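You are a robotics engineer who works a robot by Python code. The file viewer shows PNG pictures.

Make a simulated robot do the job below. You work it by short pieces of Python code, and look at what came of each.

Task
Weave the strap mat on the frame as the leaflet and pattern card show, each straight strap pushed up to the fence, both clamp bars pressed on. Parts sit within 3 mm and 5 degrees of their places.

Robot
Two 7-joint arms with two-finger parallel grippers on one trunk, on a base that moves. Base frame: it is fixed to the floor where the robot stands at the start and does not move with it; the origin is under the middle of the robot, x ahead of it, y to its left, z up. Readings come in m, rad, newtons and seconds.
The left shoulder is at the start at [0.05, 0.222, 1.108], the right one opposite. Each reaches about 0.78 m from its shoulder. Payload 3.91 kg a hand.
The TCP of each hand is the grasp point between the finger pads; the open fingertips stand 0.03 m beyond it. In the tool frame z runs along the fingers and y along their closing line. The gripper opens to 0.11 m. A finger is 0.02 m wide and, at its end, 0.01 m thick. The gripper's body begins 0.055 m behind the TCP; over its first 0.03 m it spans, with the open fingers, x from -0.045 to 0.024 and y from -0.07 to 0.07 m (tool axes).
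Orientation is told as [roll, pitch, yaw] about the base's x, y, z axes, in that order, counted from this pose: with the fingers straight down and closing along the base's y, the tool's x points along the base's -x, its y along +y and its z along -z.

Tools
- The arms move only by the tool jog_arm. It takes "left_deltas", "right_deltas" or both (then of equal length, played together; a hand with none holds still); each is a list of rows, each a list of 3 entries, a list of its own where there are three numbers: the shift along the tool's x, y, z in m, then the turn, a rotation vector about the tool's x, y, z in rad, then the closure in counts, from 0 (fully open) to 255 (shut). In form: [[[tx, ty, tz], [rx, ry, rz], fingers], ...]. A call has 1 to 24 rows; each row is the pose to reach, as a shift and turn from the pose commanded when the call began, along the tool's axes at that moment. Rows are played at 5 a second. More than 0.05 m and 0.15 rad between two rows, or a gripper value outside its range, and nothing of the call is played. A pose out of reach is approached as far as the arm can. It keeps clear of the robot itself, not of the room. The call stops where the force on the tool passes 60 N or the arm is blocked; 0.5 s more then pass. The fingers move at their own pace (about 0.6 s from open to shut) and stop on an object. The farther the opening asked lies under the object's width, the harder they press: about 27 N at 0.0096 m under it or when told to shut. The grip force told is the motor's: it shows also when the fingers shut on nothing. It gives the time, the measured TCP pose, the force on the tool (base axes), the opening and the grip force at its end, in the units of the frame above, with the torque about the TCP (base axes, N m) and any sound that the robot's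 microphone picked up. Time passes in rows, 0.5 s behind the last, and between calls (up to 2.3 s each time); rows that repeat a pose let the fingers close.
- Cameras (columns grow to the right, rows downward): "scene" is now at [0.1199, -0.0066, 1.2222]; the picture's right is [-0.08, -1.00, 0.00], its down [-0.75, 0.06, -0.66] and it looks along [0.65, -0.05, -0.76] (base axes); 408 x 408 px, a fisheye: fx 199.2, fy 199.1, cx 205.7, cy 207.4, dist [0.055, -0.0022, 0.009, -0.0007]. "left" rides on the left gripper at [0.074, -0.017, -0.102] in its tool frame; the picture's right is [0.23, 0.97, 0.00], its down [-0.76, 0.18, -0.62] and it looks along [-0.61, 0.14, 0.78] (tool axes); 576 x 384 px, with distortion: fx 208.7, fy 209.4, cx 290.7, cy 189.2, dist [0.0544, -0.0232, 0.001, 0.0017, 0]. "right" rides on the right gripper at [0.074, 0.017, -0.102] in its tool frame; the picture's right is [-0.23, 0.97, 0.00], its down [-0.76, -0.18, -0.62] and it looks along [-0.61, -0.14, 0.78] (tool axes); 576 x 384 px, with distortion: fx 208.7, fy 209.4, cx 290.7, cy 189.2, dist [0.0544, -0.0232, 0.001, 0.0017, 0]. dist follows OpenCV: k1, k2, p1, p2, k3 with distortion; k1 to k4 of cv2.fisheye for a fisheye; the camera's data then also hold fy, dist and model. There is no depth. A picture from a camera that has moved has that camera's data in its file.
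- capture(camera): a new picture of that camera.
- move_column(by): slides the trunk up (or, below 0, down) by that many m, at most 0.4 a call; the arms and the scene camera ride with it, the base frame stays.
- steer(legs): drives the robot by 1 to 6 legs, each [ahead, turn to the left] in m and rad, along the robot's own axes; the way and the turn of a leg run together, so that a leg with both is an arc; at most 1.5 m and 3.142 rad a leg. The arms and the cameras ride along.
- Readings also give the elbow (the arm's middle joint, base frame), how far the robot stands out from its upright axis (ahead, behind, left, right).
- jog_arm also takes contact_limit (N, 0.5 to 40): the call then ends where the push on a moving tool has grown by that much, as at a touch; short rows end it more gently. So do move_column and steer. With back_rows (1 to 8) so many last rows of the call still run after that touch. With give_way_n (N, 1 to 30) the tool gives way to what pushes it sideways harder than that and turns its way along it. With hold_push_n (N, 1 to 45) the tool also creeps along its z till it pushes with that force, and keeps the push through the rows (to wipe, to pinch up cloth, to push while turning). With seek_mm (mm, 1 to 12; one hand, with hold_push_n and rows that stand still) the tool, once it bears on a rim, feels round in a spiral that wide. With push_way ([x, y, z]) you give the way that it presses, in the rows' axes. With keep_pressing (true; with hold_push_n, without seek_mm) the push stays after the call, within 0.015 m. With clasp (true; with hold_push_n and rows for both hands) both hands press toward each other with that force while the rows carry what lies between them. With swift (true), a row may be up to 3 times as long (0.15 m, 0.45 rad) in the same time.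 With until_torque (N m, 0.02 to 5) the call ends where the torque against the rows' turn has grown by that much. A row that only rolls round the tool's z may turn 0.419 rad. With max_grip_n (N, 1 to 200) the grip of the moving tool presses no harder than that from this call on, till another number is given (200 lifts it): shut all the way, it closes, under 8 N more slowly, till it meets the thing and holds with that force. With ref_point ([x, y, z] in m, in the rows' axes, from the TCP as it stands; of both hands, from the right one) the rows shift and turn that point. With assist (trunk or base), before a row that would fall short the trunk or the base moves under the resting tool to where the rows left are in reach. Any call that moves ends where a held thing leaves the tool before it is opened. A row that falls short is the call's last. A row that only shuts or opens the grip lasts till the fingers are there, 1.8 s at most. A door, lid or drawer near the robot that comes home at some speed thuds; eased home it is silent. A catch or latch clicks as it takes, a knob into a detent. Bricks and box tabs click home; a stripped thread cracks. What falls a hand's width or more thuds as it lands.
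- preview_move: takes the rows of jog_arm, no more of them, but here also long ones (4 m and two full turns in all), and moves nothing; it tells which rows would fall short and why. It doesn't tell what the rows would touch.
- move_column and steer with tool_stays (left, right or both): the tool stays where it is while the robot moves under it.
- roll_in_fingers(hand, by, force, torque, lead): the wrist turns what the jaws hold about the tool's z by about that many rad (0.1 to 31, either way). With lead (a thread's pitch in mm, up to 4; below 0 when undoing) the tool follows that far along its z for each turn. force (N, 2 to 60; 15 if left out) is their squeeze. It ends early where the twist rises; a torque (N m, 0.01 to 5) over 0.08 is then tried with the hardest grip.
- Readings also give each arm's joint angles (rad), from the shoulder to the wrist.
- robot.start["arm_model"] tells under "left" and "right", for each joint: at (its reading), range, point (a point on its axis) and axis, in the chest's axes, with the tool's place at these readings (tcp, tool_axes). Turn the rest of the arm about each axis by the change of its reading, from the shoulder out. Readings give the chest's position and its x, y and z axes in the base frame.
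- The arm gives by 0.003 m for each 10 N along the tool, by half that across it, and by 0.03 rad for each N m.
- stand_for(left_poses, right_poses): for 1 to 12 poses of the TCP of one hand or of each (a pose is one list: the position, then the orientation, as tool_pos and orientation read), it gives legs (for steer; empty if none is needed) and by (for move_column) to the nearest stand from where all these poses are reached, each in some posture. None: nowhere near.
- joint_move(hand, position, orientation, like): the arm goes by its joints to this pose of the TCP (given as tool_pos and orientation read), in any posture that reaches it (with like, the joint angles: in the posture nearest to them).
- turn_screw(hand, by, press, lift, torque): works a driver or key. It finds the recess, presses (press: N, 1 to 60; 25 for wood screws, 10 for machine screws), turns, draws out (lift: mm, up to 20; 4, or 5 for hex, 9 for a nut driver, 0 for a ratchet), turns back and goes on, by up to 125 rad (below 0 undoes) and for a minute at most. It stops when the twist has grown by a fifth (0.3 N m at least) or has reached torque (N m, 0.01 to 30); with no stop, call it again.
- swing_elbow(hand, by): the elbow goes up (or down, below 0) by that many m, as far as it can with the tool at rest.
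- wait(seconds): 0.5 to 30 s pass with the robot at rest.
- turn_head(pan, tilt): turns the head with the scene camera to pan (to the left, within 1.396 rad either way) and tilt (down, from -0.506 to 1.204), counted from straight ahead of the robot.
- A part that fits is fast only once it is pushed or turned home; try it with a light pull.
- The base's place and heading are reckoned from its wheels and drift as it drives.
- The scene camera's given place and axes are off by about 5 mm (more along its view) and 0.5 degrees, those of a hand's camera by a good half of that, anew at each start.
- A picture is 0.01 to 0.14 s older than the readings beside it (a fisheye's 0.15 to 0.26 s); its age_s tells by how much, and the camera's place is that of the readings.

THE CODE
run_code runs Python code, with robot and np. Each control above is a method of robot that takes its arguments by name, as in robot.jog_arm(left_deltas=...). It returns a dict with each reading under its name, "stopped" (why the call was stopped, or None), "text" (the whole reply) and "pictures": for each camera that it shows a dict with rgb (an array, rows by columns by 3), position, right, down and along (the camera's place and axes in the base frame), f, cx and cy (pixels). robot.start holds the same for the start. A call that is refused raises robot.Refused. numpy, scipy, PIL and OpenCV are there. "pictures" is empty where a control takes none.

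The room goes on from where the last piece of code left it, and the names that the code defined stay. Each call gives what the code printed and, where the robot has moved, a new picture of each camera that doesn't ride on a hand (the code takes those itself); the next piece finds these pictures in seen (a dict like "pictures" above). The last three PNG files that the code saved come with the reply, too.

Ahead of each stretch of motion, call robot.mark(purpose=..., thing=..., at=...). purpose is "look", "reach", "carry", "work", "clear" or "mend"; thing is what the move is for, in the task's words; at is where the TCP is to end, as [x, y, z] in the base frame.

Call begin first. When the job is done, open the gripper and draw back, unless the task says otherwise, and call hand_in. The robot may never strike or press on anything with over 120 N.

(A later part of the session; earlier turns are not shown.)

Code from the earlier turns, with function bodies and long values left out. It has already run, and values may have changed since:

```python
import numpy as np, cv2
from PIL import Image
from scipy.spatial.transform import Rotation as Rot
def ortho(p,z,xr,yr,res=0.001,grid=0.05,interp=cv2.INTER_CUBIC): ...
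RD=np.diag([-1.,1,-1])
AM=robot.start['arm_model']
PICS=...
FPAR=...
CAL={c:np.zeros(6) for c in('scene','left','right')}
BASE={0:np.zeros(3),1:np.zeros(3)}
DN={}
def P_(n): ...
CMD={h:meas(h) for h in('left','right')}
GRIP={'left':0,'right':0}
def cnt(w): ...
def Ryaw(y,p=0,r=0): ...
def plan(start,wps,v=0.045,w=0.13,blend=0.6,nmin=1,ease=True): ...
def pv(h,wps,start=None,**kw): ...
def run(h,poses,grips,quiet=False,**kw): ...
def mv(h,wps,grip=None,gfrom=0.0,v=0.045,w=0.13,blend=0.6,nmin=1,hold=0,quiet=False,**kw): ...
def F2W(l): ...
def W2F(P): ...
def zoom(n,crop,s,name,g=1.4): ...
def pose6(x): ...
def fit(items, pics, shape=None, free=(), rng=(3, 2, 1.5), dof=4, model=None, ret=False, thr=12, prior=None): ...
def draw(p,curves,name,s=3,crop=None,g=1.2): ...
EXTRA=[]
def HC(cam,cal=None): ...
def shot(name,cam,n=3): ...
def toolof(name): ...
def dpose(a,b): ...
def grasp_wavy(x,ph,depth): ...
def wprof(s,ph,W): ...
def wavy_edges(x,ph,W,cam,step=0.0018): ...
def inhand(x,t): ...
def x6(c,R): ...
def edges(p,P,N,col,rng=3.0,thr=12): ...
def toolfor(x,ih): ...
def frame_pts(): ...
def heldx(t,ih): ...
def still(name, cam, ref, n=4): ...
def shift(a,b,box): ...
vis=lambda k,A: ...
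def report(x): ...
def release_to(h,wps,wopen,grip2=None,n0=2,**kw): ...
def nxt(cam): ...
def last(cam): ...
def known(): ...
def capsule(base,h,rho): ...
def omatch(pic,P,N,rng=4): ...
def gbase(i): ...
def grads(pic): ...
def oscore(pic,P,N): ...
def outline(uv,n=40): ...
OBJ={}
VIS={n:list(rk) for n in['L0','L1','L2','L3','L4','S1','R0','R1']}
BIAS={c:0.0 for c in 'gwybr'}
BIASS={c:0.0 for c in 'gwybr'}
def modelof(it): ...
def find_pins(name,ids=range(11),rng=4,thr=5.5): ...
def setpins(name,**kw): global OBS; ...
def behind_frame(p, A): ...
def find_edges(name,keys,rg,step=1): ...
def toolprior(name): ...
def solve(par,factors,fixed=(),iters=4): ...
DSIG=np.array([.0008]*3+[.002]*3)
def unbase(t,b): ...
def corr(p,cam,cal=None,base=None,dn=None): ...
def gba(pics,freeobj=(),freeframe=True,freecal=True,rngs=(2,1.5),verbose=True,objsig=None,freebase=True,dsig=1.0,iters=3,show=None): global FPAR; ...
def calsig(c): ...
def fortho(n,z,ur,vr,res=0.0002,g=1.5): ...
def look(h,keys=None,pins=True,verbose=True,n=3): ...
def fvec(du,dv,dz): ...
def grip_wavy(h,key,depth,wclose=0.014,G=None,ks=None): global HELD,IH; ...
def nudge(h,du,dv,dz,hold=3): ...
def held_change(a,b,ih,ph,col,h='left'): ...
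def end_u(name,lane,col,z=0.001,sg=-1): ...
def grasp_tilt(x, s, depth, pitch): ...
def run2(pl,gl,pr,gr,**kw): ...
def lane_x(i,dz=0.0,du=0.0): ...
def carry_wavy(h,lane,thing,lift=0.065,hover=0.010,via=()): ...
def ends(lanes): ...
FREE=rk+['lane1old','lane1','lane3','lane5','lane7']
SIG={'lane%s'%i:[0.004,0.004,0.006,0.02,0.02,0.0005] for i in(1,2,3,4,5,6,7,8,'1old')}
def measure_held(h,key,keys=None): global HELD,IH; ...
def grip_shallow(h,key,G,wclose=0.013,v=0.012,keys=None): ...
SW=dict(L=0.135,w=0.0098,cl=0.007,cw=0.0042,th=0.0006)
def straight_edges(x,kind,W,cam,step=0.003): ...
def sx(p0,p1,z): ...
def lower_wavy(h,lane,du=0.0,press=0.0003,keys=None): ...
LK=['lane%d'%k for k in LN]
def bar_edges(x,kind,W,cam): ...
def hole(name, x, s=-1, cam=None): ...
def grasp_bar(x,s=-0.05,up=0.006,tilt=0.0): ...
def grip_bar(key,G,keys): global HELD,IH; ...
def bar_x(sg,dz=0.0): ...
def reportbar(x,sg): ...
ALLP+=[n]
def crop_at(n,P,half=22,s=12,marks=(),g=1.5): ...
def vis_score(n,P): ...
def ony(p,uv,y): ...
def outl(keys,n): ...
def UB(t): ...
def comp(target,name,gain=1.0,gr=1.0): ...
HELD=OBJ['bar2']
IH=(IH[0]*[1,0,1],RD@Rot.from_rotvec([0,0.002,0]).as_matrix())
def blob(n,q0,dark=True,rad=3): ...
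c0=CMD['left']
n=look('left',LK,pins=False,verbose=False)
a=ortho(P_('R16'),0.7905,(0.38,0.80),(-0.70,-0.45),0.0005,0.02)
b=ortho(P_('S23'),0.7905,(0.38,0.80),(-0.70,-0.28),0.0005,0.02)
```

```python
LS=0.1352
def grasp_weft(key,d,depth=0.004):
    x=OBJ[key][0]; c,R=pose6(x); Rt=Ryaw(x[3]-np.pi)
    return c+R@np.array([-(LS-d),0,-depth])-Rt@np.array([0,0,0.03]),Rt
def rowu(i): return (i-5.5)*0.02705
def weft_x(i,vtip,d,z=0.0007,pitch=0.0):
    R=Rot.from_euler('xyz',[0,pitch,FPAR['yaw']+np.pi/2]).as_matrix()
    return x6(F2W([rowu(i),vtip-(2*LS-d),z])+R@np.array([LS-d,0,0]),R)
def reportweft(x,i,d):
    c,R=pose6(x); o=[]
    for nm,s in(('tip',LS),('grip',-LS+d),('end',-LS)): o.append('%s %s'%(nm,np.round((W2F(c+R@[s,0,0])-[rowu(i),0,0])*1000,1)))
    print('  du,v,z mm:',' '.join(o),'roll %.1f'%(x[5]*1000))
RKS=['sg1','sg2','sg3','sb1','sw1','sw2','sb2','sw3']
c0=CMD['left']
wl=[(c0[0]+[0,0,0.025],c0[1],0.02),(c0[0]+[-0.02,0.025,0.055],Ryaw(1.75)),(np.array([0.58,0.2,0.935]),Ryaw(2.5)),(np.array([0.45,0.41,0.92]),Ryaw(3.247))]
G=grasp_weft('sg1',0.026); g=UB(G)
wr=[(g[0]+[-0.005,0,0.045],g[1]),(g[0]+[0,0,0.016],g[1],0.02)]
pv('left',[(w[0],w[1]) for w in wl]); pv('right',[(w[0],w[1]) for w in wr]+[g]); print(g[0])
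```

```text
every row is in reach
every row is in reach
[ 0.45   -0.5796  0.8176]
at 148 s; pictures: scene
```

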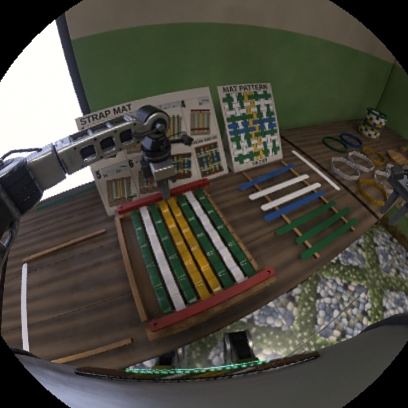

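```python
robot.mark(purpose='clear',thing='back clamp bar',at=list(map(float,c0[0]+[0,0,0.04])))
pl=plan(c0,wl)
r=run('left',[c0]*2+pl[:4],[cnt(0.026)]*6,quiet=True); print(r['stopped'],[l for l in r['text'].split('\n') if 'heard' in l])
robot.mark(purpose='reach',thing='green straight strap, row 1',at=list(map(float,g[0])))
pr=plan(CMD['right'],wr,v=0.02); k=len(pl[4:])-len(pr); print(len(pl),len(pr))
pr=[CMD['right']]*max(k-1,0)+pr+[pr[-1]]
r=run2(pl[4:],[cnt(0.03)]*len(pl[4:]),pr,[cnt(0.027)]*len(pr))
n=look('right',['sg1','sg2','sg3','sb1','sw1','sw3'],pins=False); print(dpose(toolof(n),G))
draw(P_(n),outl(VIS[n],n),'a.png',2,None,1.3)
```

```text
None []
16 8
t 153.2 stopped: None base [0.2069, -0.0008, -0.274] chest [0.2067, -0.0003, 1.1072]
  left [0.4482, 0.4115, 0.9207] [-0.001, 0.003, -3.034] F [-0.3, 0.1, 1.0] T [0.03, -0.01, 0.03] open 0.0301 grip 0.0 
    q [1.41, 2.452, -1.51, 2.403, -1.518, 1.45, 0.333] elbow [0.1662, 0.457, 1.1446]
  right [0.4498, -0.579, 0.8338] [0.004, 0.003, -1.489] F [0.2, -0.5, -0.5] T [0.02, 0.02, -0.04] open 0.027 grip 0.1 
    q [1.23, 1.419, -1.459, 1.562, -1.618, 1.342, -1.784] elbow [0.1752, -0.5235, 1.0876]
  >> left joints allow a turn about the tool's z of: [3.316, -2.618]
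  >> right joints allow a turn about the tool's z of: [4.712, -1.222]
  >> stops so far: 1
   left rows 12 err [-1.8  1.5  0.7  1.3 -2.9  2.2]
   right rows 12 err [-0.2  0.6  0.2  3.3 -3.7  0.9]
R17 D [ 0.2 -0.3 -1.4 -1.2 -0.5  0.3] sg1:87/0.36 sg2:79/0.25 sg3:71/0.39 sb1:62/0.08 sw1:42/0.59 sw3:63/0.17
     true-read [ 0.2 -1.3 -1.8 -0.8 -0.3  0.5] true-cmd [ 0.  -0.7 -1.7  2.5 -4.   1.3] sd [0.1 0.2 0.1 0.7 0.6 0.5]
[ 0.  -0.7 14.3  2.5 -4.   1.3]
at 153 s; pictures: scene, a.png
```

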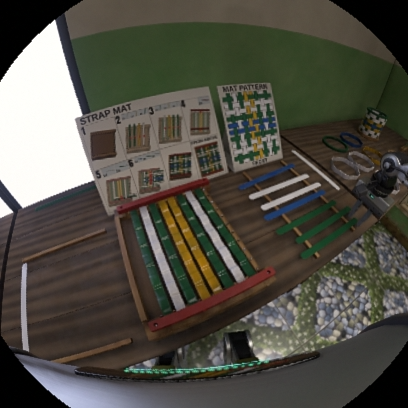

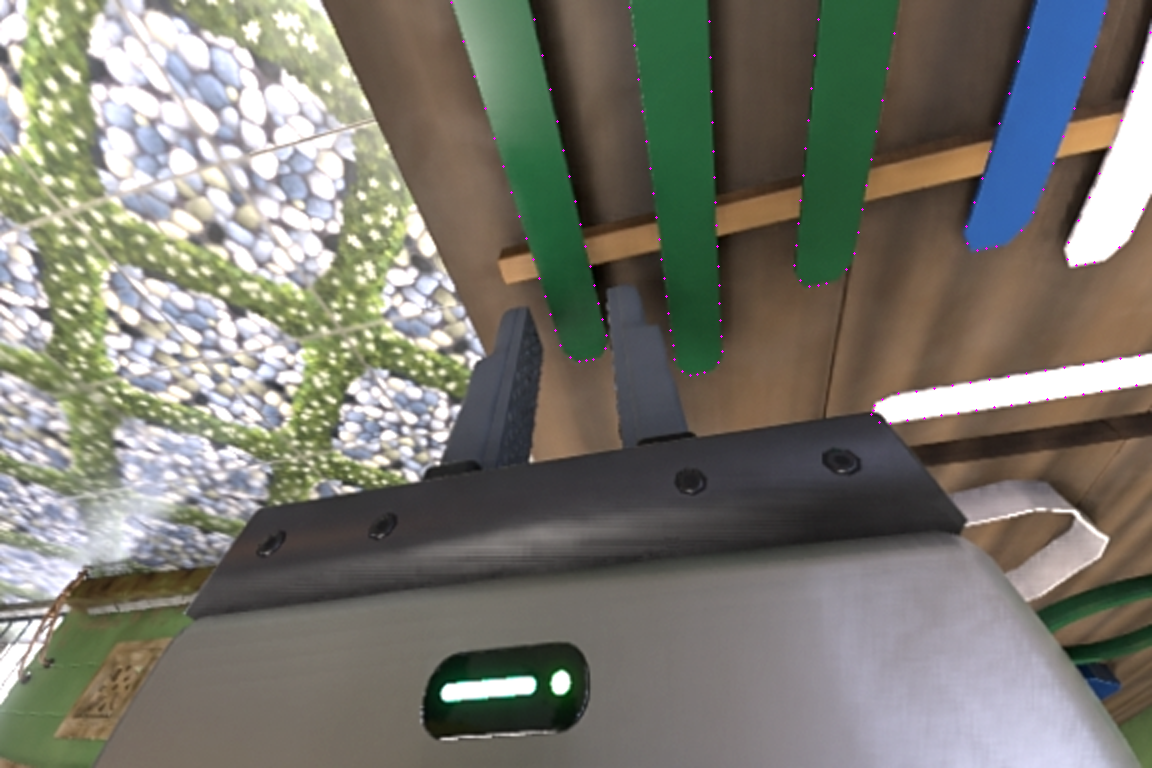

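```python
print(ALLP,FREE,len(EXTRA)); print(SIG if not isinstance(SIG,dict) else list(SIG.items())[:3])
for e in EXTRA: print(e[1],e[2])
print(BIAS,BIASS,DSIG)
print([(n,VIS.get(n)) for n in PICS if PICS[n][1]=='right'])
```

```text
['L0', 'L1', 'L2', 'L3', 'L4', 'L5', 'L6', 'L7', 'L8', 'L9', 'L10', 'S0', 'S1', 'R0', 'R1', 'S4', 'R4', 'L11', 'L12', 'L13', 'L14', 'L15', 'L16', 'L20', 'L21', 'L22', 'L24', 'L25', 'L27', 'L28', 'L30', 'L31', 'L32', 'L34', 'L37', 'L42', 'R9', 'S17', 'R10', 'R13', 'R15', 'S20', 'R14', 'L44', 'L39', 'L47', 'L38', 'L43'] ['g1', 'g2', 'g3', 'w', 'g4', 'y', 'ly', 'lane1old', 'lane1', 'lane3', 'lane5', 'lane7', 'lane8', 'lane6', 'lane4', 'lane2', 'lane5old'] 0
[('lane1', [0.004, 0.004, 0.006, 0.02, 0.02, 0.0005]), ('lane2', [0.004, 0.004, 0.006, 0.02, 0.02, 0.0005]), ('lane3', [0.004, 0.004, 0.006, 0.02, 0.02, 0.0005])]
{'g': -0.07874567777605301, 'w': -7.195508152374583e-05, 'y': -0.06076100722041115, 'b': -0.016291894400959676, 'r': -0.01249666267345232} {'g': 0.004200872731653714, 'w': 0.09304148981355076, 'y': 0.027880032653434406, 'b': -0.0062249697477245935, 'r': -0.13877991092405242} [0.0008 0.0008 0.0008 0.002  0.002  0.002 ]
[('R0', ['g1', 'g2', 'g3', 'w', 'g4', 'y', 'ly', 'sg1', 'sg2', 'sg3', 'sb1', 'sw1', 'sw2', 'sb2', 'sw3', 'lw']), ('R1', ['g1', 'g2', 'g3', 'w', 'g4', 'y', 'ly', 'sg1', 'sg2', 'sg3', 'sb1', 'sw1', 'sw2', 'sb2', 'sw3', 'lw']), ('R2', None), ('R3', None), ('R4', ['y', 'lane1old', 'sg1', 'sg2', 'sg3', 'sb1', 'sw1', 'sw2', 'sb2', 'sw3', 'lw']), ('R5', None), ('R6', None), ('R7', None), ('R8', None), ('R9', ['sg1', 'sg2', 'sg3', 'sb1', 'sw1', 'sw2', 'sb2', 'sw3', 'lw']), ('R10', ['lw', 'sw3', 'sb2', 'sw2', 'sw1']), ('R11', ['lw', 'sw3', 'sb2', 'sw2', 'sw1']), ('R12', ['sw3', 'sb2', 'sw2', 'sw1']), ('R13', ['lane1', 'lane3',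 'lane5', 'lane7', 'lane8', 'lane6', 'lane4']), ('R14', ['lane1', 'lane3', 'lane5', 'lane7', 'lane8', 'lane6', 'lane4']), ('R15', ['sg1', 'sg2', 'sg3', 'sb1', 'sw1', 'sw2', 'sb2', 'sw3']), ('R16', ['sg1', 'sg2', 'sg3', 'sb1', 'sw1', 'sw3']), ('R17', ['sg1', 'sg2', 'sg3', 'sb1', 'sw1', 'sw3'])]
at 153 s; pictures: none, as the robot has not moved
```

```python
import time,copy
BAK=copy.deepcopy((FPAR,CAL,BASE,{k:v[0] for k,v in OBJ.items()},DN,BIAS,BIASS))
rk=['sg1','sg2','sg3','sb1','sw1','sw2','sb2']
EXTRA.clear()
for a,b in zip(rk[:-1],rk[1:]): EXTRA.append((lambda A,B: np.array([(A[2]-B[2])/0.00005]),['O'+a,'O'+b],0))
for k in rk+['sw3','sw4','sg4']: SIG[k]=[0.004,0.004,0.004,0.02,0.0001,0.0001]
for k in('fbar','bbar'): SIG[k]=[0.002,0.002,0.002,0.01,0.0002,0.0002]
ALLP2=ALLP+['R16','R17','S23','S22','L54','L55','L56','L58','L59','R11','R12']
t0=time.time()
FREE2=FREE+rk+['sw3','sw4','sg4','lw','fbar']
sd=gba(ALLP2,FREE2,freeframe=True,freecal=True,freebase=True,rngs=(1.5,),objsig=SIG,show=['R13','R14','R15','R16','R17','L58','L59','S23'],iters=3)
print(time.time()-t0,BASE)
```

```text
x=0.5659(0.1) y=-0.0795(0.1) yaw=0.0800(0.4) z=0.8237(0.3) pitch=0.0270(0.0) gp=0.0271(0.0) gv=-0.1126(0.1) gz=0.0008(0.3) pu=0.1433(0.1) pz=0.0023(0.3) pv=-0.0001(0.1) cu=0.1566(0.1) cv=0.1225(0.2) cz=0.0104(0.4) ri=0.1393(0.1) ro=0.1762(0.2) vl=0.1478(0.2) vr=0.1358(0.2) li=0.1642(0.2) lv=0.1079(0.3) lz=0.0008(0.5) fi=0.1360(0.3) fz=0.0083(0.4) flz=-0.0132(0.7) gi=-0.1071(0.6) tz=0.0301(0.2) tw=0.0097(0.1) to=0.0010(0.1)
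scene [-1.  -0.9 -0.6  2.4  3.5  6.6  0.  -0.  -0.   0.   0.  -0.   0.   0. ] 
   sd [0.4 0.4 0.4 1.  0.9 0.9 0.1 0.  0.1 0.1 0.1 0.1 0.  0. ]
left [ 1.9  1.6  2.3  0.6  5.3 -2.  -0.  -0.  -0.1 -0.   0.   0.   0.   0. ] 
   sd [0.1 0.1 0.2 0.3 0.3 0.3 0.1 0.  0.1 0.1 0.1 0.  0.  0. ]
right [ 3.5 -1.7 -3.2 -1.2 -1.4  1.4  0.  -0.  -0.  -0.  -0.  -0.   0.   0. ] 
   sd [0.1 0.2 0.2 0.6 0.5 0.5 0.1 0.  0.1 0.1 0.1 0.  0.  0. ]
bias {'g': -0.09, 'w': -0.01, 'y': -0.06, 'b': -0.02, 'r': -0.03} {'g': 0.01, 'w': 0.1, 'y': 0.02, 'b': 0.01, 'r': -0.2}
R13 D [ 2.3  0.2 -0.6  0.2 -1.2  0. ] pts:12/0.82 lane1:109/0.42 lane3:101/0.32 lane5:146/0.16 lane7:140/0.45 lane8:186/0.33 lane6:137/0.33 lane4:151/0.14
     true-read [-0.7  1.3 -0.2  2.4  0.3  0.4] true-cmd [-0.   0.4  0.8  6.7  1.2  4.9] sd [0.2 0.2 0.2 0.7 0.8 0.6]
R14 D [ 2.   0.3 -0.2  0.5  0.8 -0.1] pts:8/0.77 lane1:100/0.47 lane3:91/0.31 lane5:135/0.28 lane7:155/0.37 lane8:176/0.33 lane6:126/0.34 lane4:141/0.14
     true-read [-0.6  0.   1.4  2.2 -0.2 -0.5] true-cmd [-0.7  0.3  1.1  2.4  0.9 -0.1] sd [0.2 0.2 0.2 0.7 0.8 0.6]
R15 D [-0.2  0.6 -0.5 -2.3 -2.  -0.5] sg1:90/0.40 sg2:135/0.55 sg3:120/0.13 sb1:121/0.08 sw1:143/0.15 sw2:127/0.21 sb2:111/0.15 sw3:133/0.15
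     true-read [-0.5 -1.5  0.4  0.5 -1.2  0. ] true-cmd [-0.7 -0.8 -1.4  5.4  1.2  0.8] sd [0.2 0.3 0.2 0.9 0.7 0.6]
R16 D [ 0.4  0.3 -0.5 -1.3  1.   0.1] sg1:94/0.10 sg2:89/0.12 sg3:43/0.20 sb1:20/0.11 sw1:19/0.26 sw3:74/0.09
     true-read [-0.9 -0.7 -0.4  0.4  2.7  1. ] true-cmd [-0.9 -0.7 -0.4  0.4  2.7  1. ] sd [0.4 0.4 0.3 1.1 1.  0.8]
R17 D [ 0.  -0.3 -0.9 -1.6  1.4 -0.1] sg1:87/0.21 sg2:79/0.17 sg3:71/0.32 sb1:62/0.14 sw1:42/0.50 sw3:63/0.16
     true-read [-0.2 -1.3 -1.3 -1.2  1.6  0. ] true-cmd [-0.4 -0.7 -1.1  2.1 -2.1  0.9] sd [0.3 0.3 0.2 0.9 0.8 0.8]
L58 D [ 0.3 -1.  -1.4 -0.7 -1.5 -1.8] pts:2/1.78 lane1:50/0.52 lane3:239/0.31 lane5:274/0.13 lane7:220/0.15 lane8:131/0.35 lane6:237/0.30 lane4:273/0.18 lane2:157/0.29
     true-read [ 0.8 -0.2 -0.2 -1.4 -0.6  0.1] true-cmd [-2.3  1.4 -0.  -3.3 -1.8 -2.7] sd [0.3 0.3 0.2 0.8 0.7 0.6]
L59 D [-0.7  2.2  0.7 -1.1 -3.4  0.3] lane1:47/0.54 lane3:228/0.30 lane5:248/0.16 lane7:200/0.33 lane8:108/0.38 lane6:216/0.38 lane4:245/0.20 lane2:103/0.23
     true-read [-0.5  0.4  0.1 -0.6 -0.5  0.3] true-cmd [-2.4  1.6  1.4 -2.5 -1.9 -4.8] sd [0.3 0.3 0.2 0.8 0.7 0.6]
S23 D [-0.8  0.2 -0.5 -0.3  0.1  0.5] lane1:355/0.06 lane3:352/0.08 lane5:371/0.10 lane7:372/0.11 lane8:356/0.20 lane6:356/0.21 lane4:372/0.14 lane2:372/0.09 fbar:222/0.21 bar2:198/0.17 sw4:213/0.14 sg1:234/0.17 sg2:234/0.15 sg3:234/0.04 sb1:234/0.04 sw1:234/0.06 sw2:234/0.08 sb2:234/0.05 sw3:234/0.05
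g1 [ 0.5302  0.3071  0.793   0.0763 -0.0001 -0.0007] frame [ -4.8 388.3 -30.7] [-3.6 -0.1 -0.7] sd [0.1 0.1 0.1 0.5 0.3 0.5]
g2 [0.5329 0.272  0.7931 0.0773 0.0003 0.0003] frame [ -4.9 353.1 -30.6] [-2.7  0.3  0.3] sd [0.1 0.1 0.1 0.6 0.4 0.5]
g3 [0.5357 0.2371 0.7932 0.0775 0.0005 0.0001] frame [ -4.9 318.  -30.5] [-2.5  0.5  0.1] sd [0.1 0.1 0.2 0.6 0.4 0.5]
w [ 0.5384  0.2021  0.7933  0.0775 -0.     -0.0001] frame [ -5.  282.9 -30.4] [-2.5 -0.  -0.1] sd [0.1 0.1 0.1 0.4 0.3 0.5]
g4 [0.5412 0.1672 0.793  0.078  0.0007 0.0009] frame [ -5.  247.9 -30.7] [-2.   0.7  0.9] sd [0.1 0.1 0.1 0.4 0.3 0.5]
y [ 0.5429  0.1174  0.793   0.0706 -0.0003 -0.0008] frame [ -7.2 198.1 -30.7] [-9.3 -0.3 -0.8] sd [0.1 0.1 0.1 0.4 0.3 0.5]
ly [ 0.6466  0.4484  0.7834  0.0751 -0.0003 -0.0005] frame [122.5 519.8 -40.3] [-4.9 -0.3 -0.5] sd [0.1 0.2 0.2 0.7 0.4 0.5]
lane1old [0.5577 0.0144 0.8258 0.0768 0.0038 0.0002] frame [-0.7 94.3  2.1] [-3.1  3.8  0.2] sd [0.1 0.1 0.1 0.4 0.5 0.5]
lane1 [0.5591 0.0147 0.825  0.08   0.0001 0.0005] frame [ 0.7 94.5  1.3] [-0.   0.1  0.5] sd [0.1 0.1 0.1 0.5 0.6 0.5]
lane3 [ 0.5622 -0.039   0.8248  0.0799  0.0002  0.0001] frame [-0.5 40.7  1.1] [-0.   0.2  0.1] sd [0.1 0.1 0.2 0.4 0.4 0.5]
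lane5 [ 0.5667 -0.0932  0.825   0.0799  0.0005 -0.    ] frame [ -0.3 -13.7   1.4] [-0.1  0.5 -0. ] sd [0.1 0.1 0.2 0.4 0.7 0.5]
lane7 [ 0.5714 -0.147   0.825   0.0793  0.0023 -0.0002] frame [  0.1 -67.7   1.3] [-0.7  2.3 -0.2] sd [0.1 0.1 0.2 0.4 0.6 0.5]
lane8 [ 0.5737 -0.1742  0.8246  0.0786  0.0032 -0.0002] frame [  0.2 -95.    0.9] [-1.4  3.2 -0.2] sd [0.1 0.1 0.2 0.4 0.6 0.5]
lane6 [ 0.5691 -0.1199  0.825   0.079   0.0024 -0.0002] frame [ -0.1 -40.5   1.3] [-1.   2.4 -0.2] sd [0.1 0.1 0.2 0.4 0.7 0.5]
lane4 [ 0.565  -0.0664  0.825   0.0777  0.0013  0.0002] frame [ 0.1 13.2  1.3] [-2.2  1.3  0.2] sd [0.2 0.1 0.2 0.4 0.8 0.5]
lane2 [ 0.5606 -0.0126  0.8248  0.0777 -0.0003  0.0001] frame [-0.  67.1  1.2] [-2.3 -0.3  0.1] sd [0.2 0.1 0.2 0.8 1.  0.5]
lane5old [ 0.5676 -0.0931  0.8248  0.0789  0.0008 -0.0004] frame [  0.6 -13.6   1.1] [-1.   0.8 -0.4] sd [0.1 0.1 0.2 0.4 0.6 0.5]
sg1 [ 0.4394 -0.4719  0.792   1.6495 -0.      0.    ] frame [-157.4 -381.   -31.7] [1569.5   -0.     0. ] sd [0.2 0.2 0.2 0.5 0.1 0.1]
sg2 [ 0.4845 -0.4869  0.792   1.6634 -0.      0.    ] frame [-113.7 -399.5  -31.7] [1583.4   -0.     0. ] sd [0.2 0.2 0.2 0.5 0.1 0.1]
sg3 [ 0.529  -0.4513  0.792   1.6498 -0.      0.    ] frame [ -66.5 -367.6  -31.7] [1569.9   -0.     0. ] sd [0.2 0.2 0.2 0.5 0.1 0.1]
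sb1 [ 0.5827 -0.4462  0.7921  1.6483  0.     -0.    ] frame [ -12.6 -366.8  -31.6] [1568.4    0.    -0. ] sd [0.2 0.1 0.2 0.5 0.1 0.1]
sw1 [ 0.6191 -0.4576  0.7921  1.6493  0.     -0.    ] frame [  22.8 -381.1  -31.6] [1569.3    0.    -0. ] sd [0.2 0.1 0.2 0.5 0.1 0.1]
sw2 [ 0.671  -0.4447  0.7921  1.6572 -0.     -0.    ] frame [  75.6 -372.4  -31.6] [1577.2   -0.    -0. ] sd [0.2 0.2 0.2 0.5 0.1 0.1]
sb2 [ 0.7308 -0.4329  0.7919  1.7406  0.     -0.    ] frame [ 136.1 -365.4  -31.7] [1660.6    0.    -0. ] sd [0.2 0.2 0.2 0.5 0.1 0.1]
sw3 [ 0.7193 -0.658   0.7805  0.0784  0.      0.    ] frame [ 106.7 -588.9  -43.2] [-1.6  0.   0. ] sd [0.3 0.2 0.2 0.6 0.1 0.1]
sw4 [ 0.5336  0.3926  0.7812  0.1061 -0.     -0.    ] frame [  5.4 473.2 -42.5] [26.1 -0.  -0. ] sd [0.1 0.2 0.2 0.6 0.1 0.1]
sg4 [0.9095 0.2843 0.7781 1.6538 0.     0.    ] frame [371.5 335.3 -45.5] [1573.8    0.     0. ] sd [0.2 0.6 0.3 0.7 0.1 0.1]
lw [ 0.7584 -0.6129  0.7827  0.0799  0.0004 -0.0001] frame [ 149.3 -547.   -41. ] [-0.1  0.4 -0.1] sd [0.3 0.2 0.2 0.7 0.5 0.5]
fbar [ 0.4094 -0.0921  0.8433  1.6464  0.     -0.    ] frame [-157.1   -0.    19.6] [1566.4    0.    -0. ] sd [0.2 0.3 0.7 1.2 0.2 0.2]
14.520703792572021 {0: array([ 0.0038,  0.0001, -0.0008]), 1: array([0., 0., 0.]), 2: array([-0.0001, -0.0005, -0.0024])}
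at 153 s; pictures: none, as the robot has not moved
```

```python
OBJ['fbar'][0]=bar_x(-1,0.0005); OBJ['bbar'][0]=bar_x(1,0)
def grip_weft(key,d,keys,wclose=0.0135,depth=0.004):
    global HELD,IH,DG
    G=grasp_weft(key,d,depth); C=comp(G,last('right'),1,0.7); poses=plan(CMD['right'],[C],v=0.012,blend=0.4)
    r=run('right',poses+[C]*3,[GRIP['right']]*(len(poses)+1)+[cnt(wclose)]*2)
    HELD=OBJ[key]; OBJ['held']=[HELD[0].copy(),HELD[1],HELD[2]]
    n=look('right',[k for k in keys if k!=key],pins=False,verbose=False); VIS[n]=VIS[n]+['held']
    gba([n],['held'],freeframe=False,freecal=False,freebase=False,objsig={'held':[0.002,0.0003,0.0001,0.02,0.0002,0.0002]},rngs=(3,2,1.5)); VIS[n].remove('held')
    t=toolof(n); x=OBJ['held'][0].copy(); print('moved',np.round((x-HELD[0])*1000,1))
    IH=inhand(x,t); DG=LS-IH[0][0]
    print('in hand',IH[0],Rot.from_matrix((RD@Rot.from_rotvec([0,0,np.pi]).as_matrix()).T@IH[1]).as_rotvec(),'aim',dpose(t,G),'d',DG); return n
n=grip_weft('sg1',0.026,['sg1','sg2','sg3','sb1','sw1','sw3'])
draw(P_(n),outl(['held','sg2'],n),'a.png',4,(200,0,400,240),1.3)
```

```text
t 154.6 stopped: None base [0.2069, -0.0008, -0.274] chest [0.2067, -0.0003, 1.1072]
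  right [0.4507, -0.5792, 0.8185] [-0.001, -0.005, -1.488] F [-0.5, 0.2, -0.1] T [0.01, 0.02, 0.02] open 0.0181 grip 14.6 
    q [1.203, 1.408, -1.473, 1.555, -1.634, 1.307, -1.775] elbow [0.1747, -0.5232, 1.0839]
  >> right joints allow a turn about the tool's z of: [4.712, -1.222]
  >> stops so far: 1
   rows 5 err mm [ 0.8 -0.2 -0.6] mrad [-3.6 -0.9  2.3]
R18 D [ 0.3  0.   0.   0.2 -0.3  0.4] sg2:94/0.28 sg3:71/0.36 sb1:57/0.14 sw1:20/0.45 sw3:53/0.27 held:62/0.33
     true-read [-2.  -0.4 -0.4 -0.6  2.7 -0.6] true-cmd [-1.2 -0.6 -1.  -4.2  1.9  1.7] sd [0.1 0.2 0.1 0.7 0.8 0.5]
held [ 0.4391 -0.4721  0.792   1.643   0.      0.    ] frame [-157.8 -381.2  -31.7] [1563.1    0.     0. ] sd [0.1 0.2 0.1 1.6 0.2 0.2]
moved [-0.3 -0.2  0.  -6.4  0.  -0. ]
in hand [0.109  0.0007 0.0255] [-0.0038 -0.0054 -0.0075] aim [-0.8  0.1  0.1 -5.7  3.3  1.1] d 0.02615607545485528
at 155 s; pictures: scene, a.png
```

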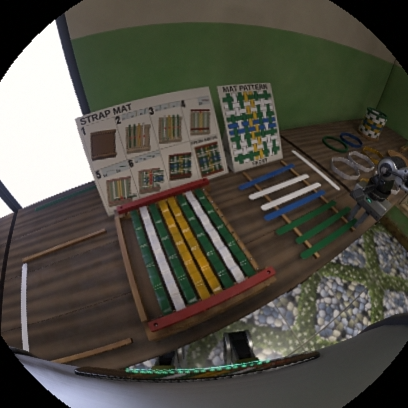

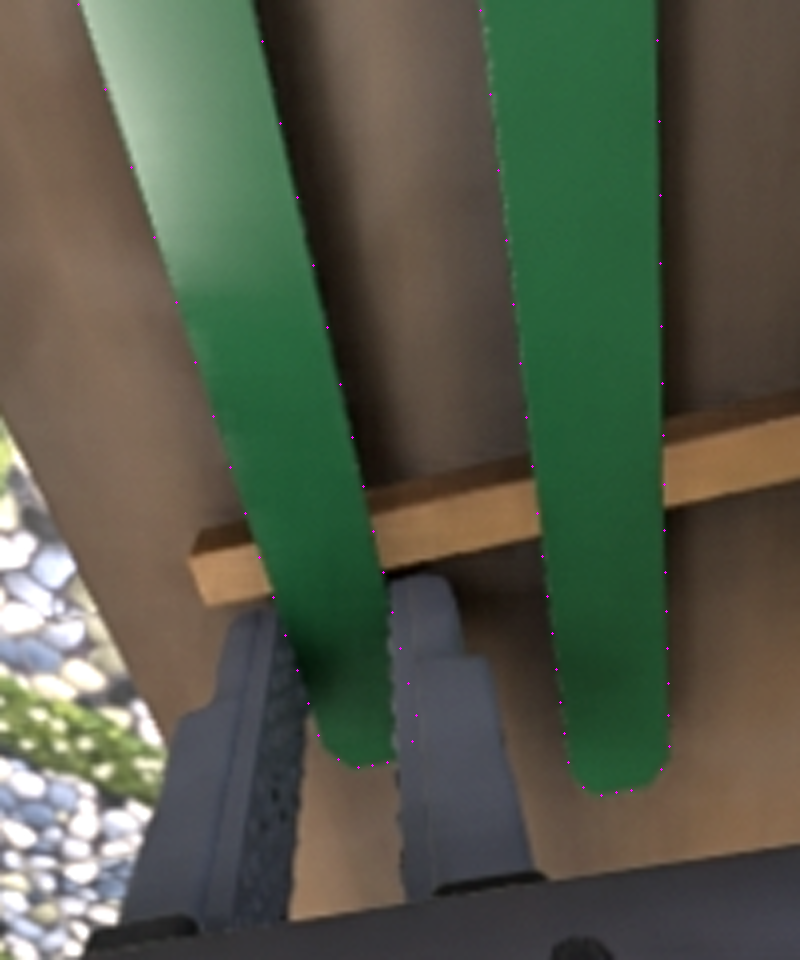

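```python
RKS.remove('sg1'); ROW=1
H=toolfor(weft_x(ROW,-0.119,DG,z=0.006),IH); hh=UB(H); c0=CMD['right']; print(hh[0])
wps=[(c0[0]+[0,0.002,0.018],c0[1],0.015),(np.array([0.5*(c0[0][0]+hh[0][0]),c0[0][1]+0.05,hh[0][2]+0.002]),hh[1],0.035),(hh[0]+fvec(0,-0.025,0.001),hh[1],0.035),(hh[0],hh[1],0.02)]
E=UB(toolfor(weft_x(ROW,0.10,DG),IH))
pv('right',[(w[0],w[1]) for w in wps]+[E,(E[0]+fvec(0,0.015,0),E[1])])
robot.mark(purpose='carry',thing='green straight strap, row 1',at=list(map(float,hh[0])))
r=mv('right',wps,hold=2)
n=look('right',RKS,pins=False); hx=heldx(toolof(n),IH); reportweft(hx,ROW,DG)
ns=nxt('scene'); still(ns,'scene','S24',6)
draw(P_(ns),[straight_edges(hx,'s',SW,P_(ns)['position'])[0][::3]],'a.png',8,(240,190,380,290),1.6)
draw(P_(n),outl(RKS,n)+[straight_edges(hx,'s',SW,P_(n)['position'])[0][::2]],'b.png',2,None,1.3)
```

```text
[ 0.475  -0.45    0.8558]
every row is in reach
t 156.6 stopped: None base [0.2069, -0.0008, -0.274] chest [0.2067, -0.0003, 1.1072]
  right [0.4742, -0.4504, 0.8551] [-0.008, -0.005, -1.48] F [0.0, 0.2, 0.0] T [-0.02, 0.01, 0.03] open 0.0181 grip 14.3 
    q [1.239, 1.328, -1.403, 1.937, -1.702, 1.464, -1.326] elbow [0.2012, -0.5211, 1.0802]
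  >> right joints allow a turn about the tool's z of: [4.189, -1.571]
  >> stops so far: 1
   rows 9 err mm [-0.8 -0.4 -0.7] mrad [0.  4.2 0.8]
R19 D [ 0.5  0.3 -1.3 -0.3 -2.9  0. ] sg2:33/0.38 sg3:120/0.18 sb1:121/0.08 sw1:114/0.24 sw2:129/0.42 sb2:16/0.30 sw3:72/0.12
     true-read [ 0.5  0.1 -0.5  1.6  1.4 -0.5] true-cmd [-0.3 -0.3 -1.2  1.6  5.6  0.3] sd [0.1 0.4 0.1 0.6 0.7 0.5]
  du,v,z mm: tip [  -0.6 -119.2    5.3] grip [  -0.5 -363.4    4.8] end [  -0.5 -389.6    4.8] roll 5.5
at 157 s; pictures: scene, a.png, b.png
```

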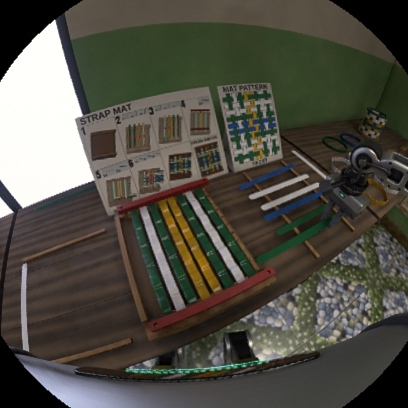

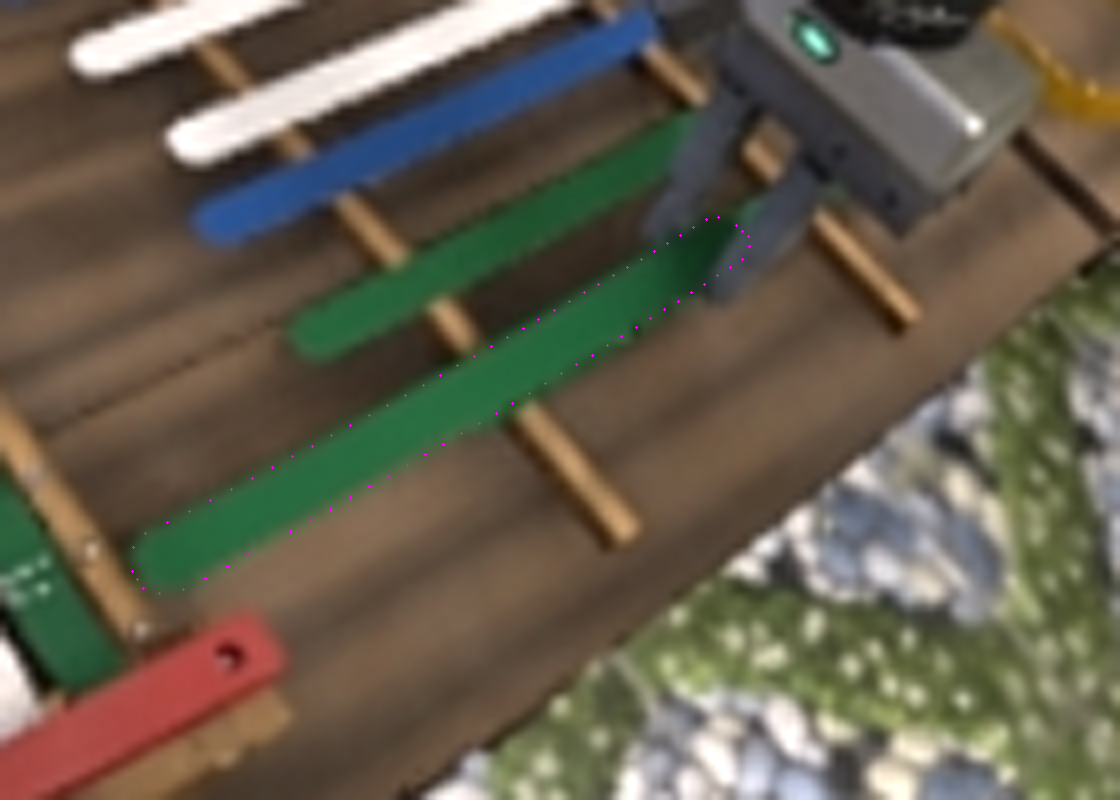

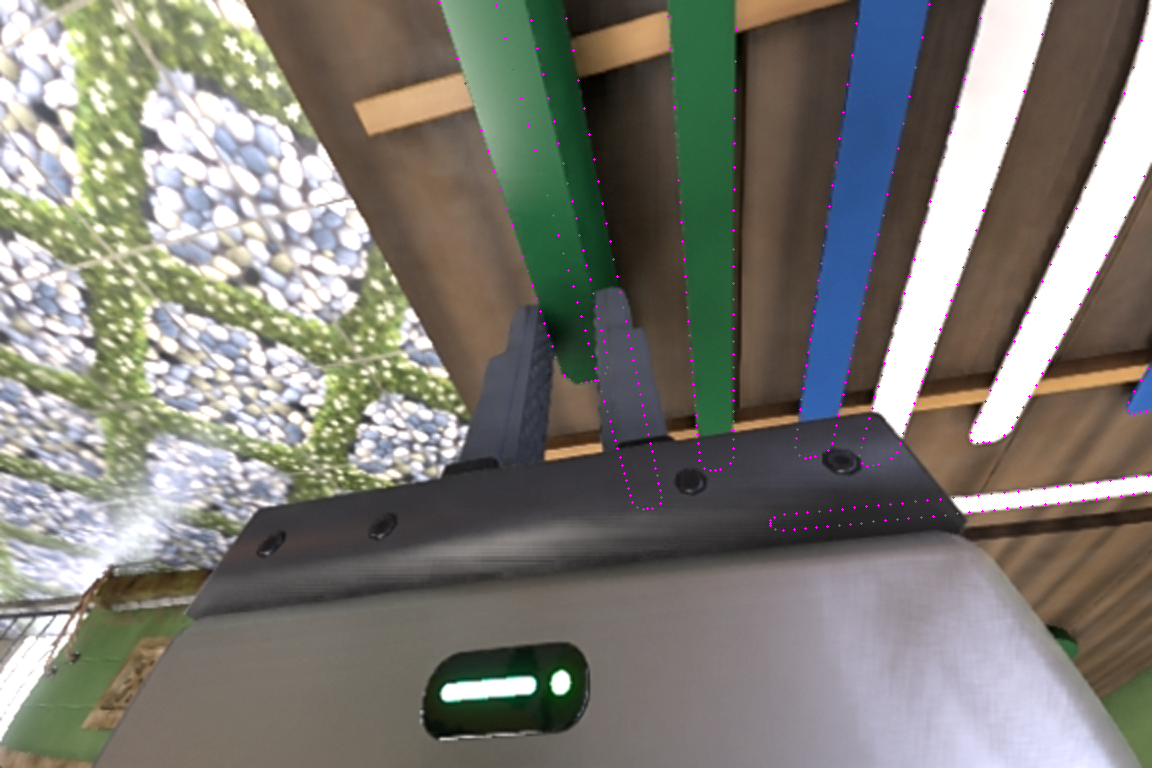

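```python
def scenefit(hx,col,ref,keys,dof=(0,1,3),mask=None,row=None,d=None):
    ns=nxt('scene'); still(ns,'scene',ref,6); VIS[ns]=list(keys)
    gba([ns],freeframe=False,freecal=False,freebase=False,rngs=(2,1.5),verbose=False)
    it=[hx,'s',col]+([mask] if mask else [])
    X,_=fit({'h':it},[ns],shape=SW,dof=list(dof),model=straight_edges,rng=(2,1.5,1.5),prior=[0.003,0.003,0.002,0.02,0.01,0.01])
    reportweft(X['h'],row or ROW,d or DG); return ns,X['h']
ns,xs=scenefit(hx,'g','S24',LK+['fbar','bbar','sg3','sb1'],mask=lambda k,A: W2F(A)[:,1]>-0.27)
# held strap as seen by the hand camera, free of the rack
X,_=fit({'h':[hx,'s','g']},[n],shape=SW,dof=[0,1,2,3,4],model=straight_edges,rng=(2,1.5),prior=[0.002,0.002,0.002,0.02,0.02,0.01]); reportweft(X['h'],ROW,DG)
t=toolof('R18'); x18=heldx(t,IH)
X,_=fit({'h':[x18,'s','g']},['R18'],shape=SW,dof=[0,1,2,3,4],model=straight_edges,rng=(2,1.5),prior=[0.002,0.002,0.002,0.02,0.02,0.01]); print((X['h']-x18)*1000)
a=PICS['R18'][0]['rgbf'];b=PICS[n][0]['rgbf']
Image.fromarray(np.clip(np.hstack([cv2.resize(q[0:200,210:320],None,fx=6,fy=6,interpolation=cv2.INTER_CUBIC) for q in(a,b)])*1.5,0,255).astype(np.uint8)).save('a.png')
```

```text
fit: {'S26': (129, 0.19)} {}
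  du,v,z mm: tip [  -0.6 -119.8    5.3] grip [  -1.  -364.1    4.8] end [  -1.1 -390.2    4.8] roll 5.5
fit: {'R19': (36, 0.06)} {}
  du,v,z mm: tip [  -0.8 -119.6    5.7] grip [  -0.4 -363.9    4.4] end [  -0.4 -390.     4.3] roll 5.5
fit: {'R18': (63, 0.04)} {}
[  0.1971  -1.8695   0.3137  -3.4449 -18.8484   0.    ]
at 157 s; pictures: a.png
```

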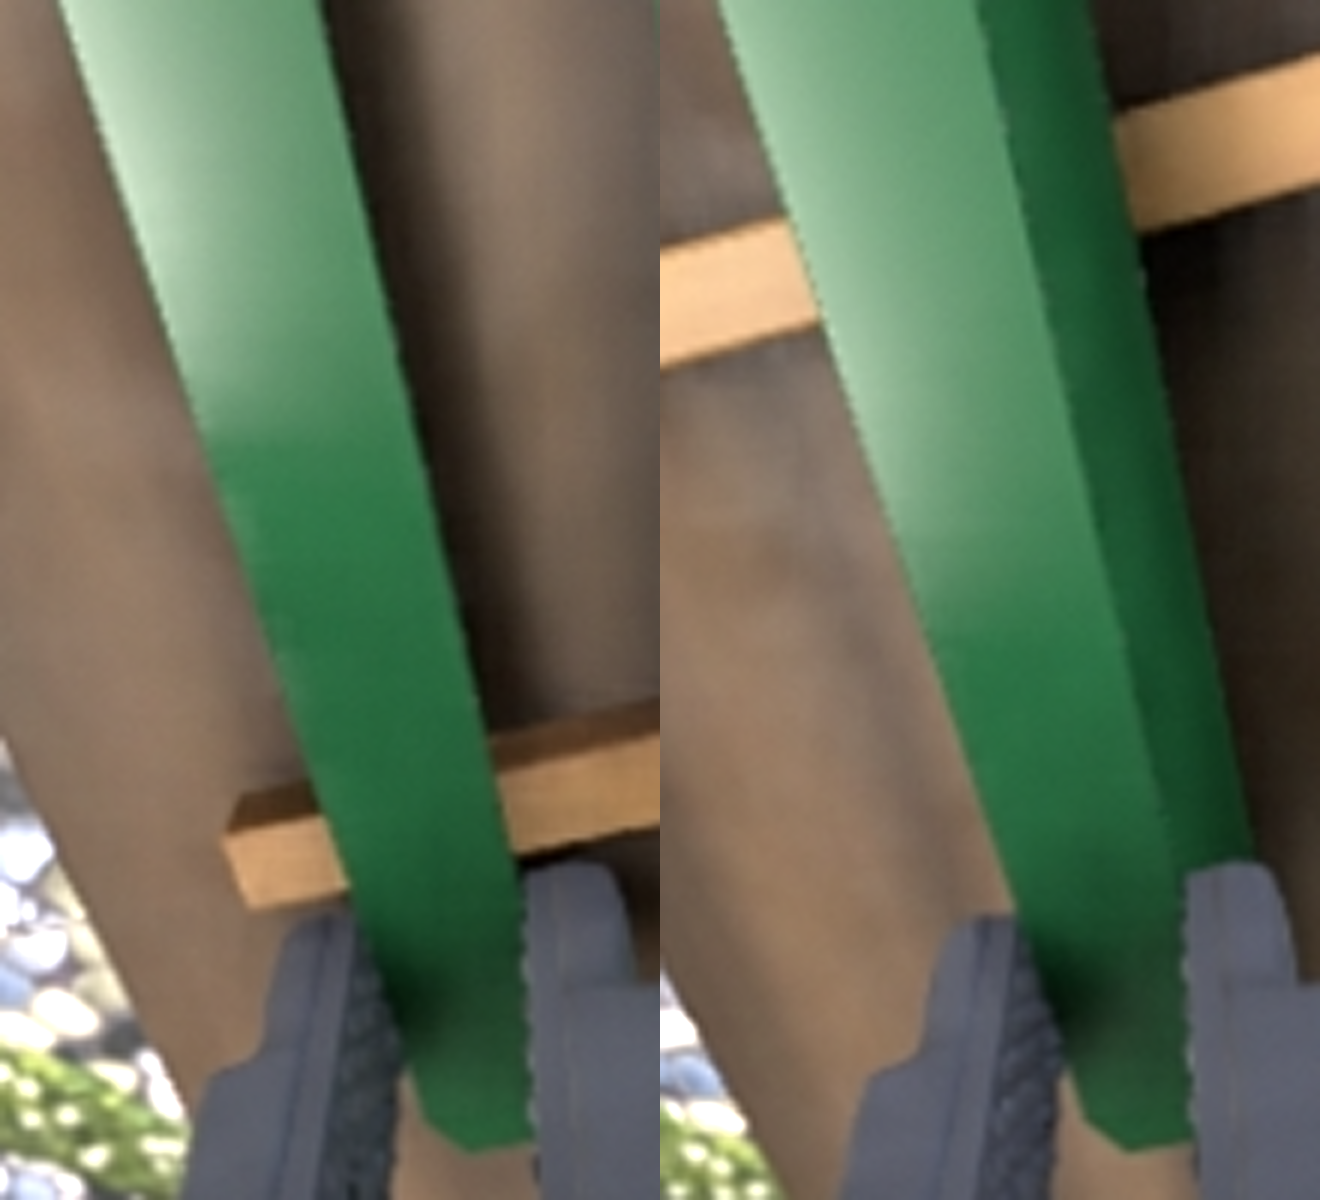

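```python
def wcmd(vtip,z,n,pitch=0.0,gr=0.8,row=None): return comp(toolfor(weft_x(row or ROW,vtip,DG,z,pitch),IH),n,1,gr)
robot.mark(purpose='work',thing='green straight strap, row 1',at=list(map(float,UB(toolfor(weft_x(ROW,0.09,DG),IH))[0])))
A=wcmd(-0.112,0.0009,n); B=wcmd(-0.052,0.0009,n)
r=mv('right',[(A[0],A[1],0.003),(B[0],B[1],0.003)],hold=1,contact_limit=3)
def check(keys=None):
    global n,hx
    n=look('right',keys or RKS+LK+['fbar','bbar'],pins=True); hx=heldx(toolof(n),IH); reportweft(hx,ROW,DG); return hx
check()
ns=nxt('scene'); still(ns,'scene','S26',6)
draw(P_(ns),[straight_edges(hx,'s',SW,P_(ns)['position'])[0][::4]],'a.png',10,(205,220,325,305),1.6)
zoom(n,(0,0,576,384),2,'b.png',1.3)
```

```text
t 162.2 stopped: None base [0.2069, -0.0008, -0.274] chest [0.2062, 0.0001, 1.1078]
  right [0.4687, -0.3841, 0.8519] [-0.003, -0.008, -1.479] F [0.8, -0.4, 0.6] T [0.0, -0.03, 0.0] open 0.0181 grip 13.9 
    q [1.248, 1.26, -1.45, 2.115, -1.759, 1.466, -1.077] elbow [0.2189, -0.5215, 1.0773]
  >> right joints allow a turn about the tool's z of: [4.014, -1.92]
  >> stops so far: 1
   rows 25 err mm [-1.1 -1.1  0.1] mrad [-1.3  3.5  2.1]
R20 D [ 0.1  1.1 -0.8 -0.6  1.1 -1.1] sg2:18/0.30 sg3:120/0.28 sb1:120/0.04 sw1:119/0.20 sw2:133/0.38 sb2:73/0.33 sw3:45/0.13
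     true-read [-0.1  1.2 -1.5 -0.  -0.7 -2.6] true-cmd [-1.2  0.1 -1.4 -1.3  2.8 -0.5] sd [0.1 0.1 0.1 0.5 0.7 0.3]
  du,v,z mm: tip [ -0.6 -51.7  -0. ] grip [  -0.8 -295.9    0.7] end [  -0.8 -322.1    0.7] roll -1.5
at 162 s; pictures: scene, a.png, b.png
```

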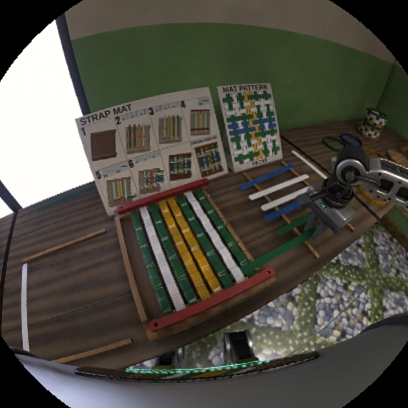

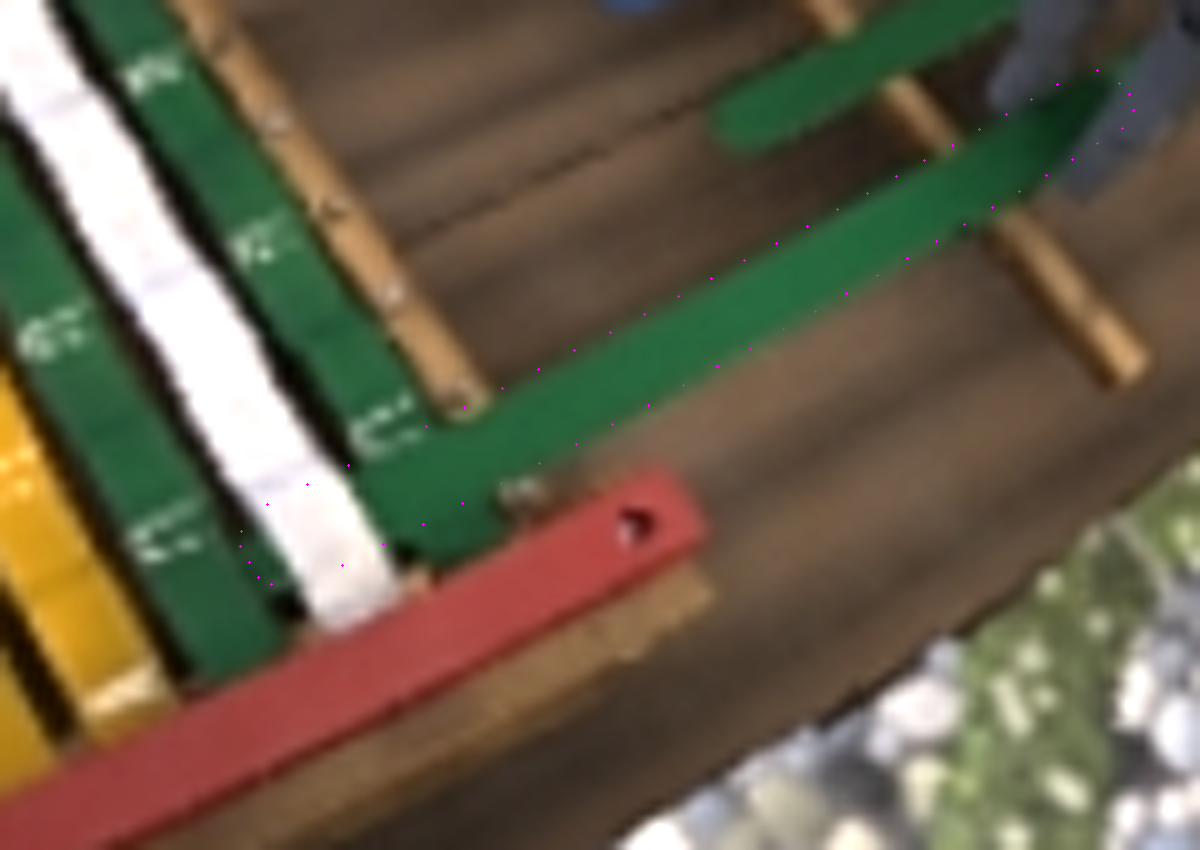

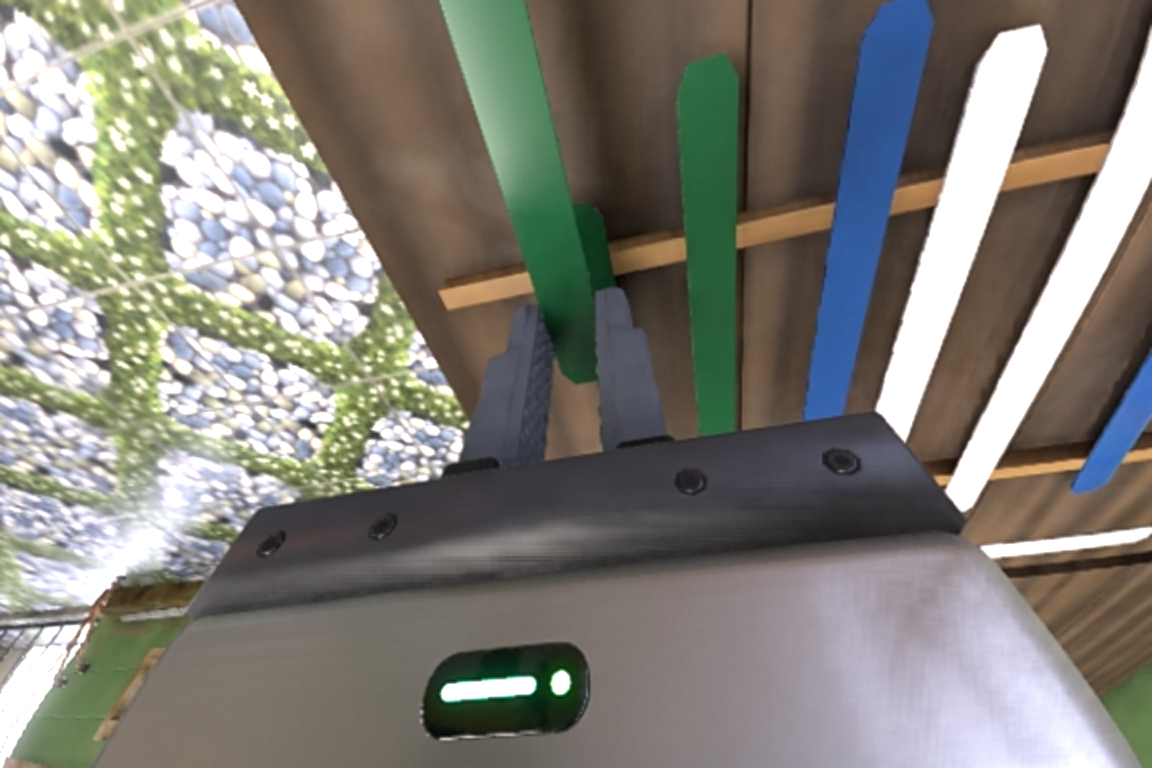

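```python
vt=-0.155+2*LS-DG
B=wcmd(vt,0.0009,n,gr=0.6); A=wcmd(-0.04,0.0009,n,gr=0.6)
r=mv('right',[(A[0],A[1],0.004),(B[0],B[1],0.004)],hold=1,contact_limit=3)
check()
ns=nxt('scene'); still(ns,'scene','S26',6)
draw(P_(ns),[straight_edges(hx,'s',SW,P_(ns)['position'])[0][::4]],'a.png',8,(130,220,310,335),1.6)
zoom(n,(0,0,576,384),2,'b.png',1.3)
```

```text
t 170.5 stopped: None base [0.2069, -0.0008, -0.274] chest [0.2065, 0.0005, 1.1076]
  right [0.4581, -0.2431, 0.8505] [-0.003, -0.01, -1.479] F [0.4, 0.3, 0.0] T [0.01, 0.0, -0.03] open 0.0181 grip 13.8 
    q [1.253, 0.906, -1.499, 2.313, -1.84, 1.578, -0.538] elbow [0.3153, -0.4897, 1.0474]
  >> right joints allow a turn about the tool's z of: [3.665, -2.443]
  >> stops so far: 1
   rows 38 err mm [-1.  -0.5 -1.6] mrad [-5.3  0.5  1.5]
R21 D [ 1.5  1.6 -1.3 -0.6  0.1 -2.8] pts:12/0.45 sg3:14/0.17 sb1:20/0.42 sw2:65/0.23 sb2:121/0.13 lane7:37/0.19 lane8:131/0.47 fbar:52/0.75
     true-read [-0.   0.8  0.3  2.3 -0.3 -3.7] true-cmd [-1.   0.2 -1.2 -3.   0.1 -2.2] sd [0.1 0.1 0.1 0.7 0.6 0.2]
  du,v,z mm: tip [ 0.7 89.3  0.5] grip [   0.2 -154.9    1.1] end [   0.2 -181.1    1.1] roll -1.3
at 171 s; pictures: scene, a.png, b.png
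```

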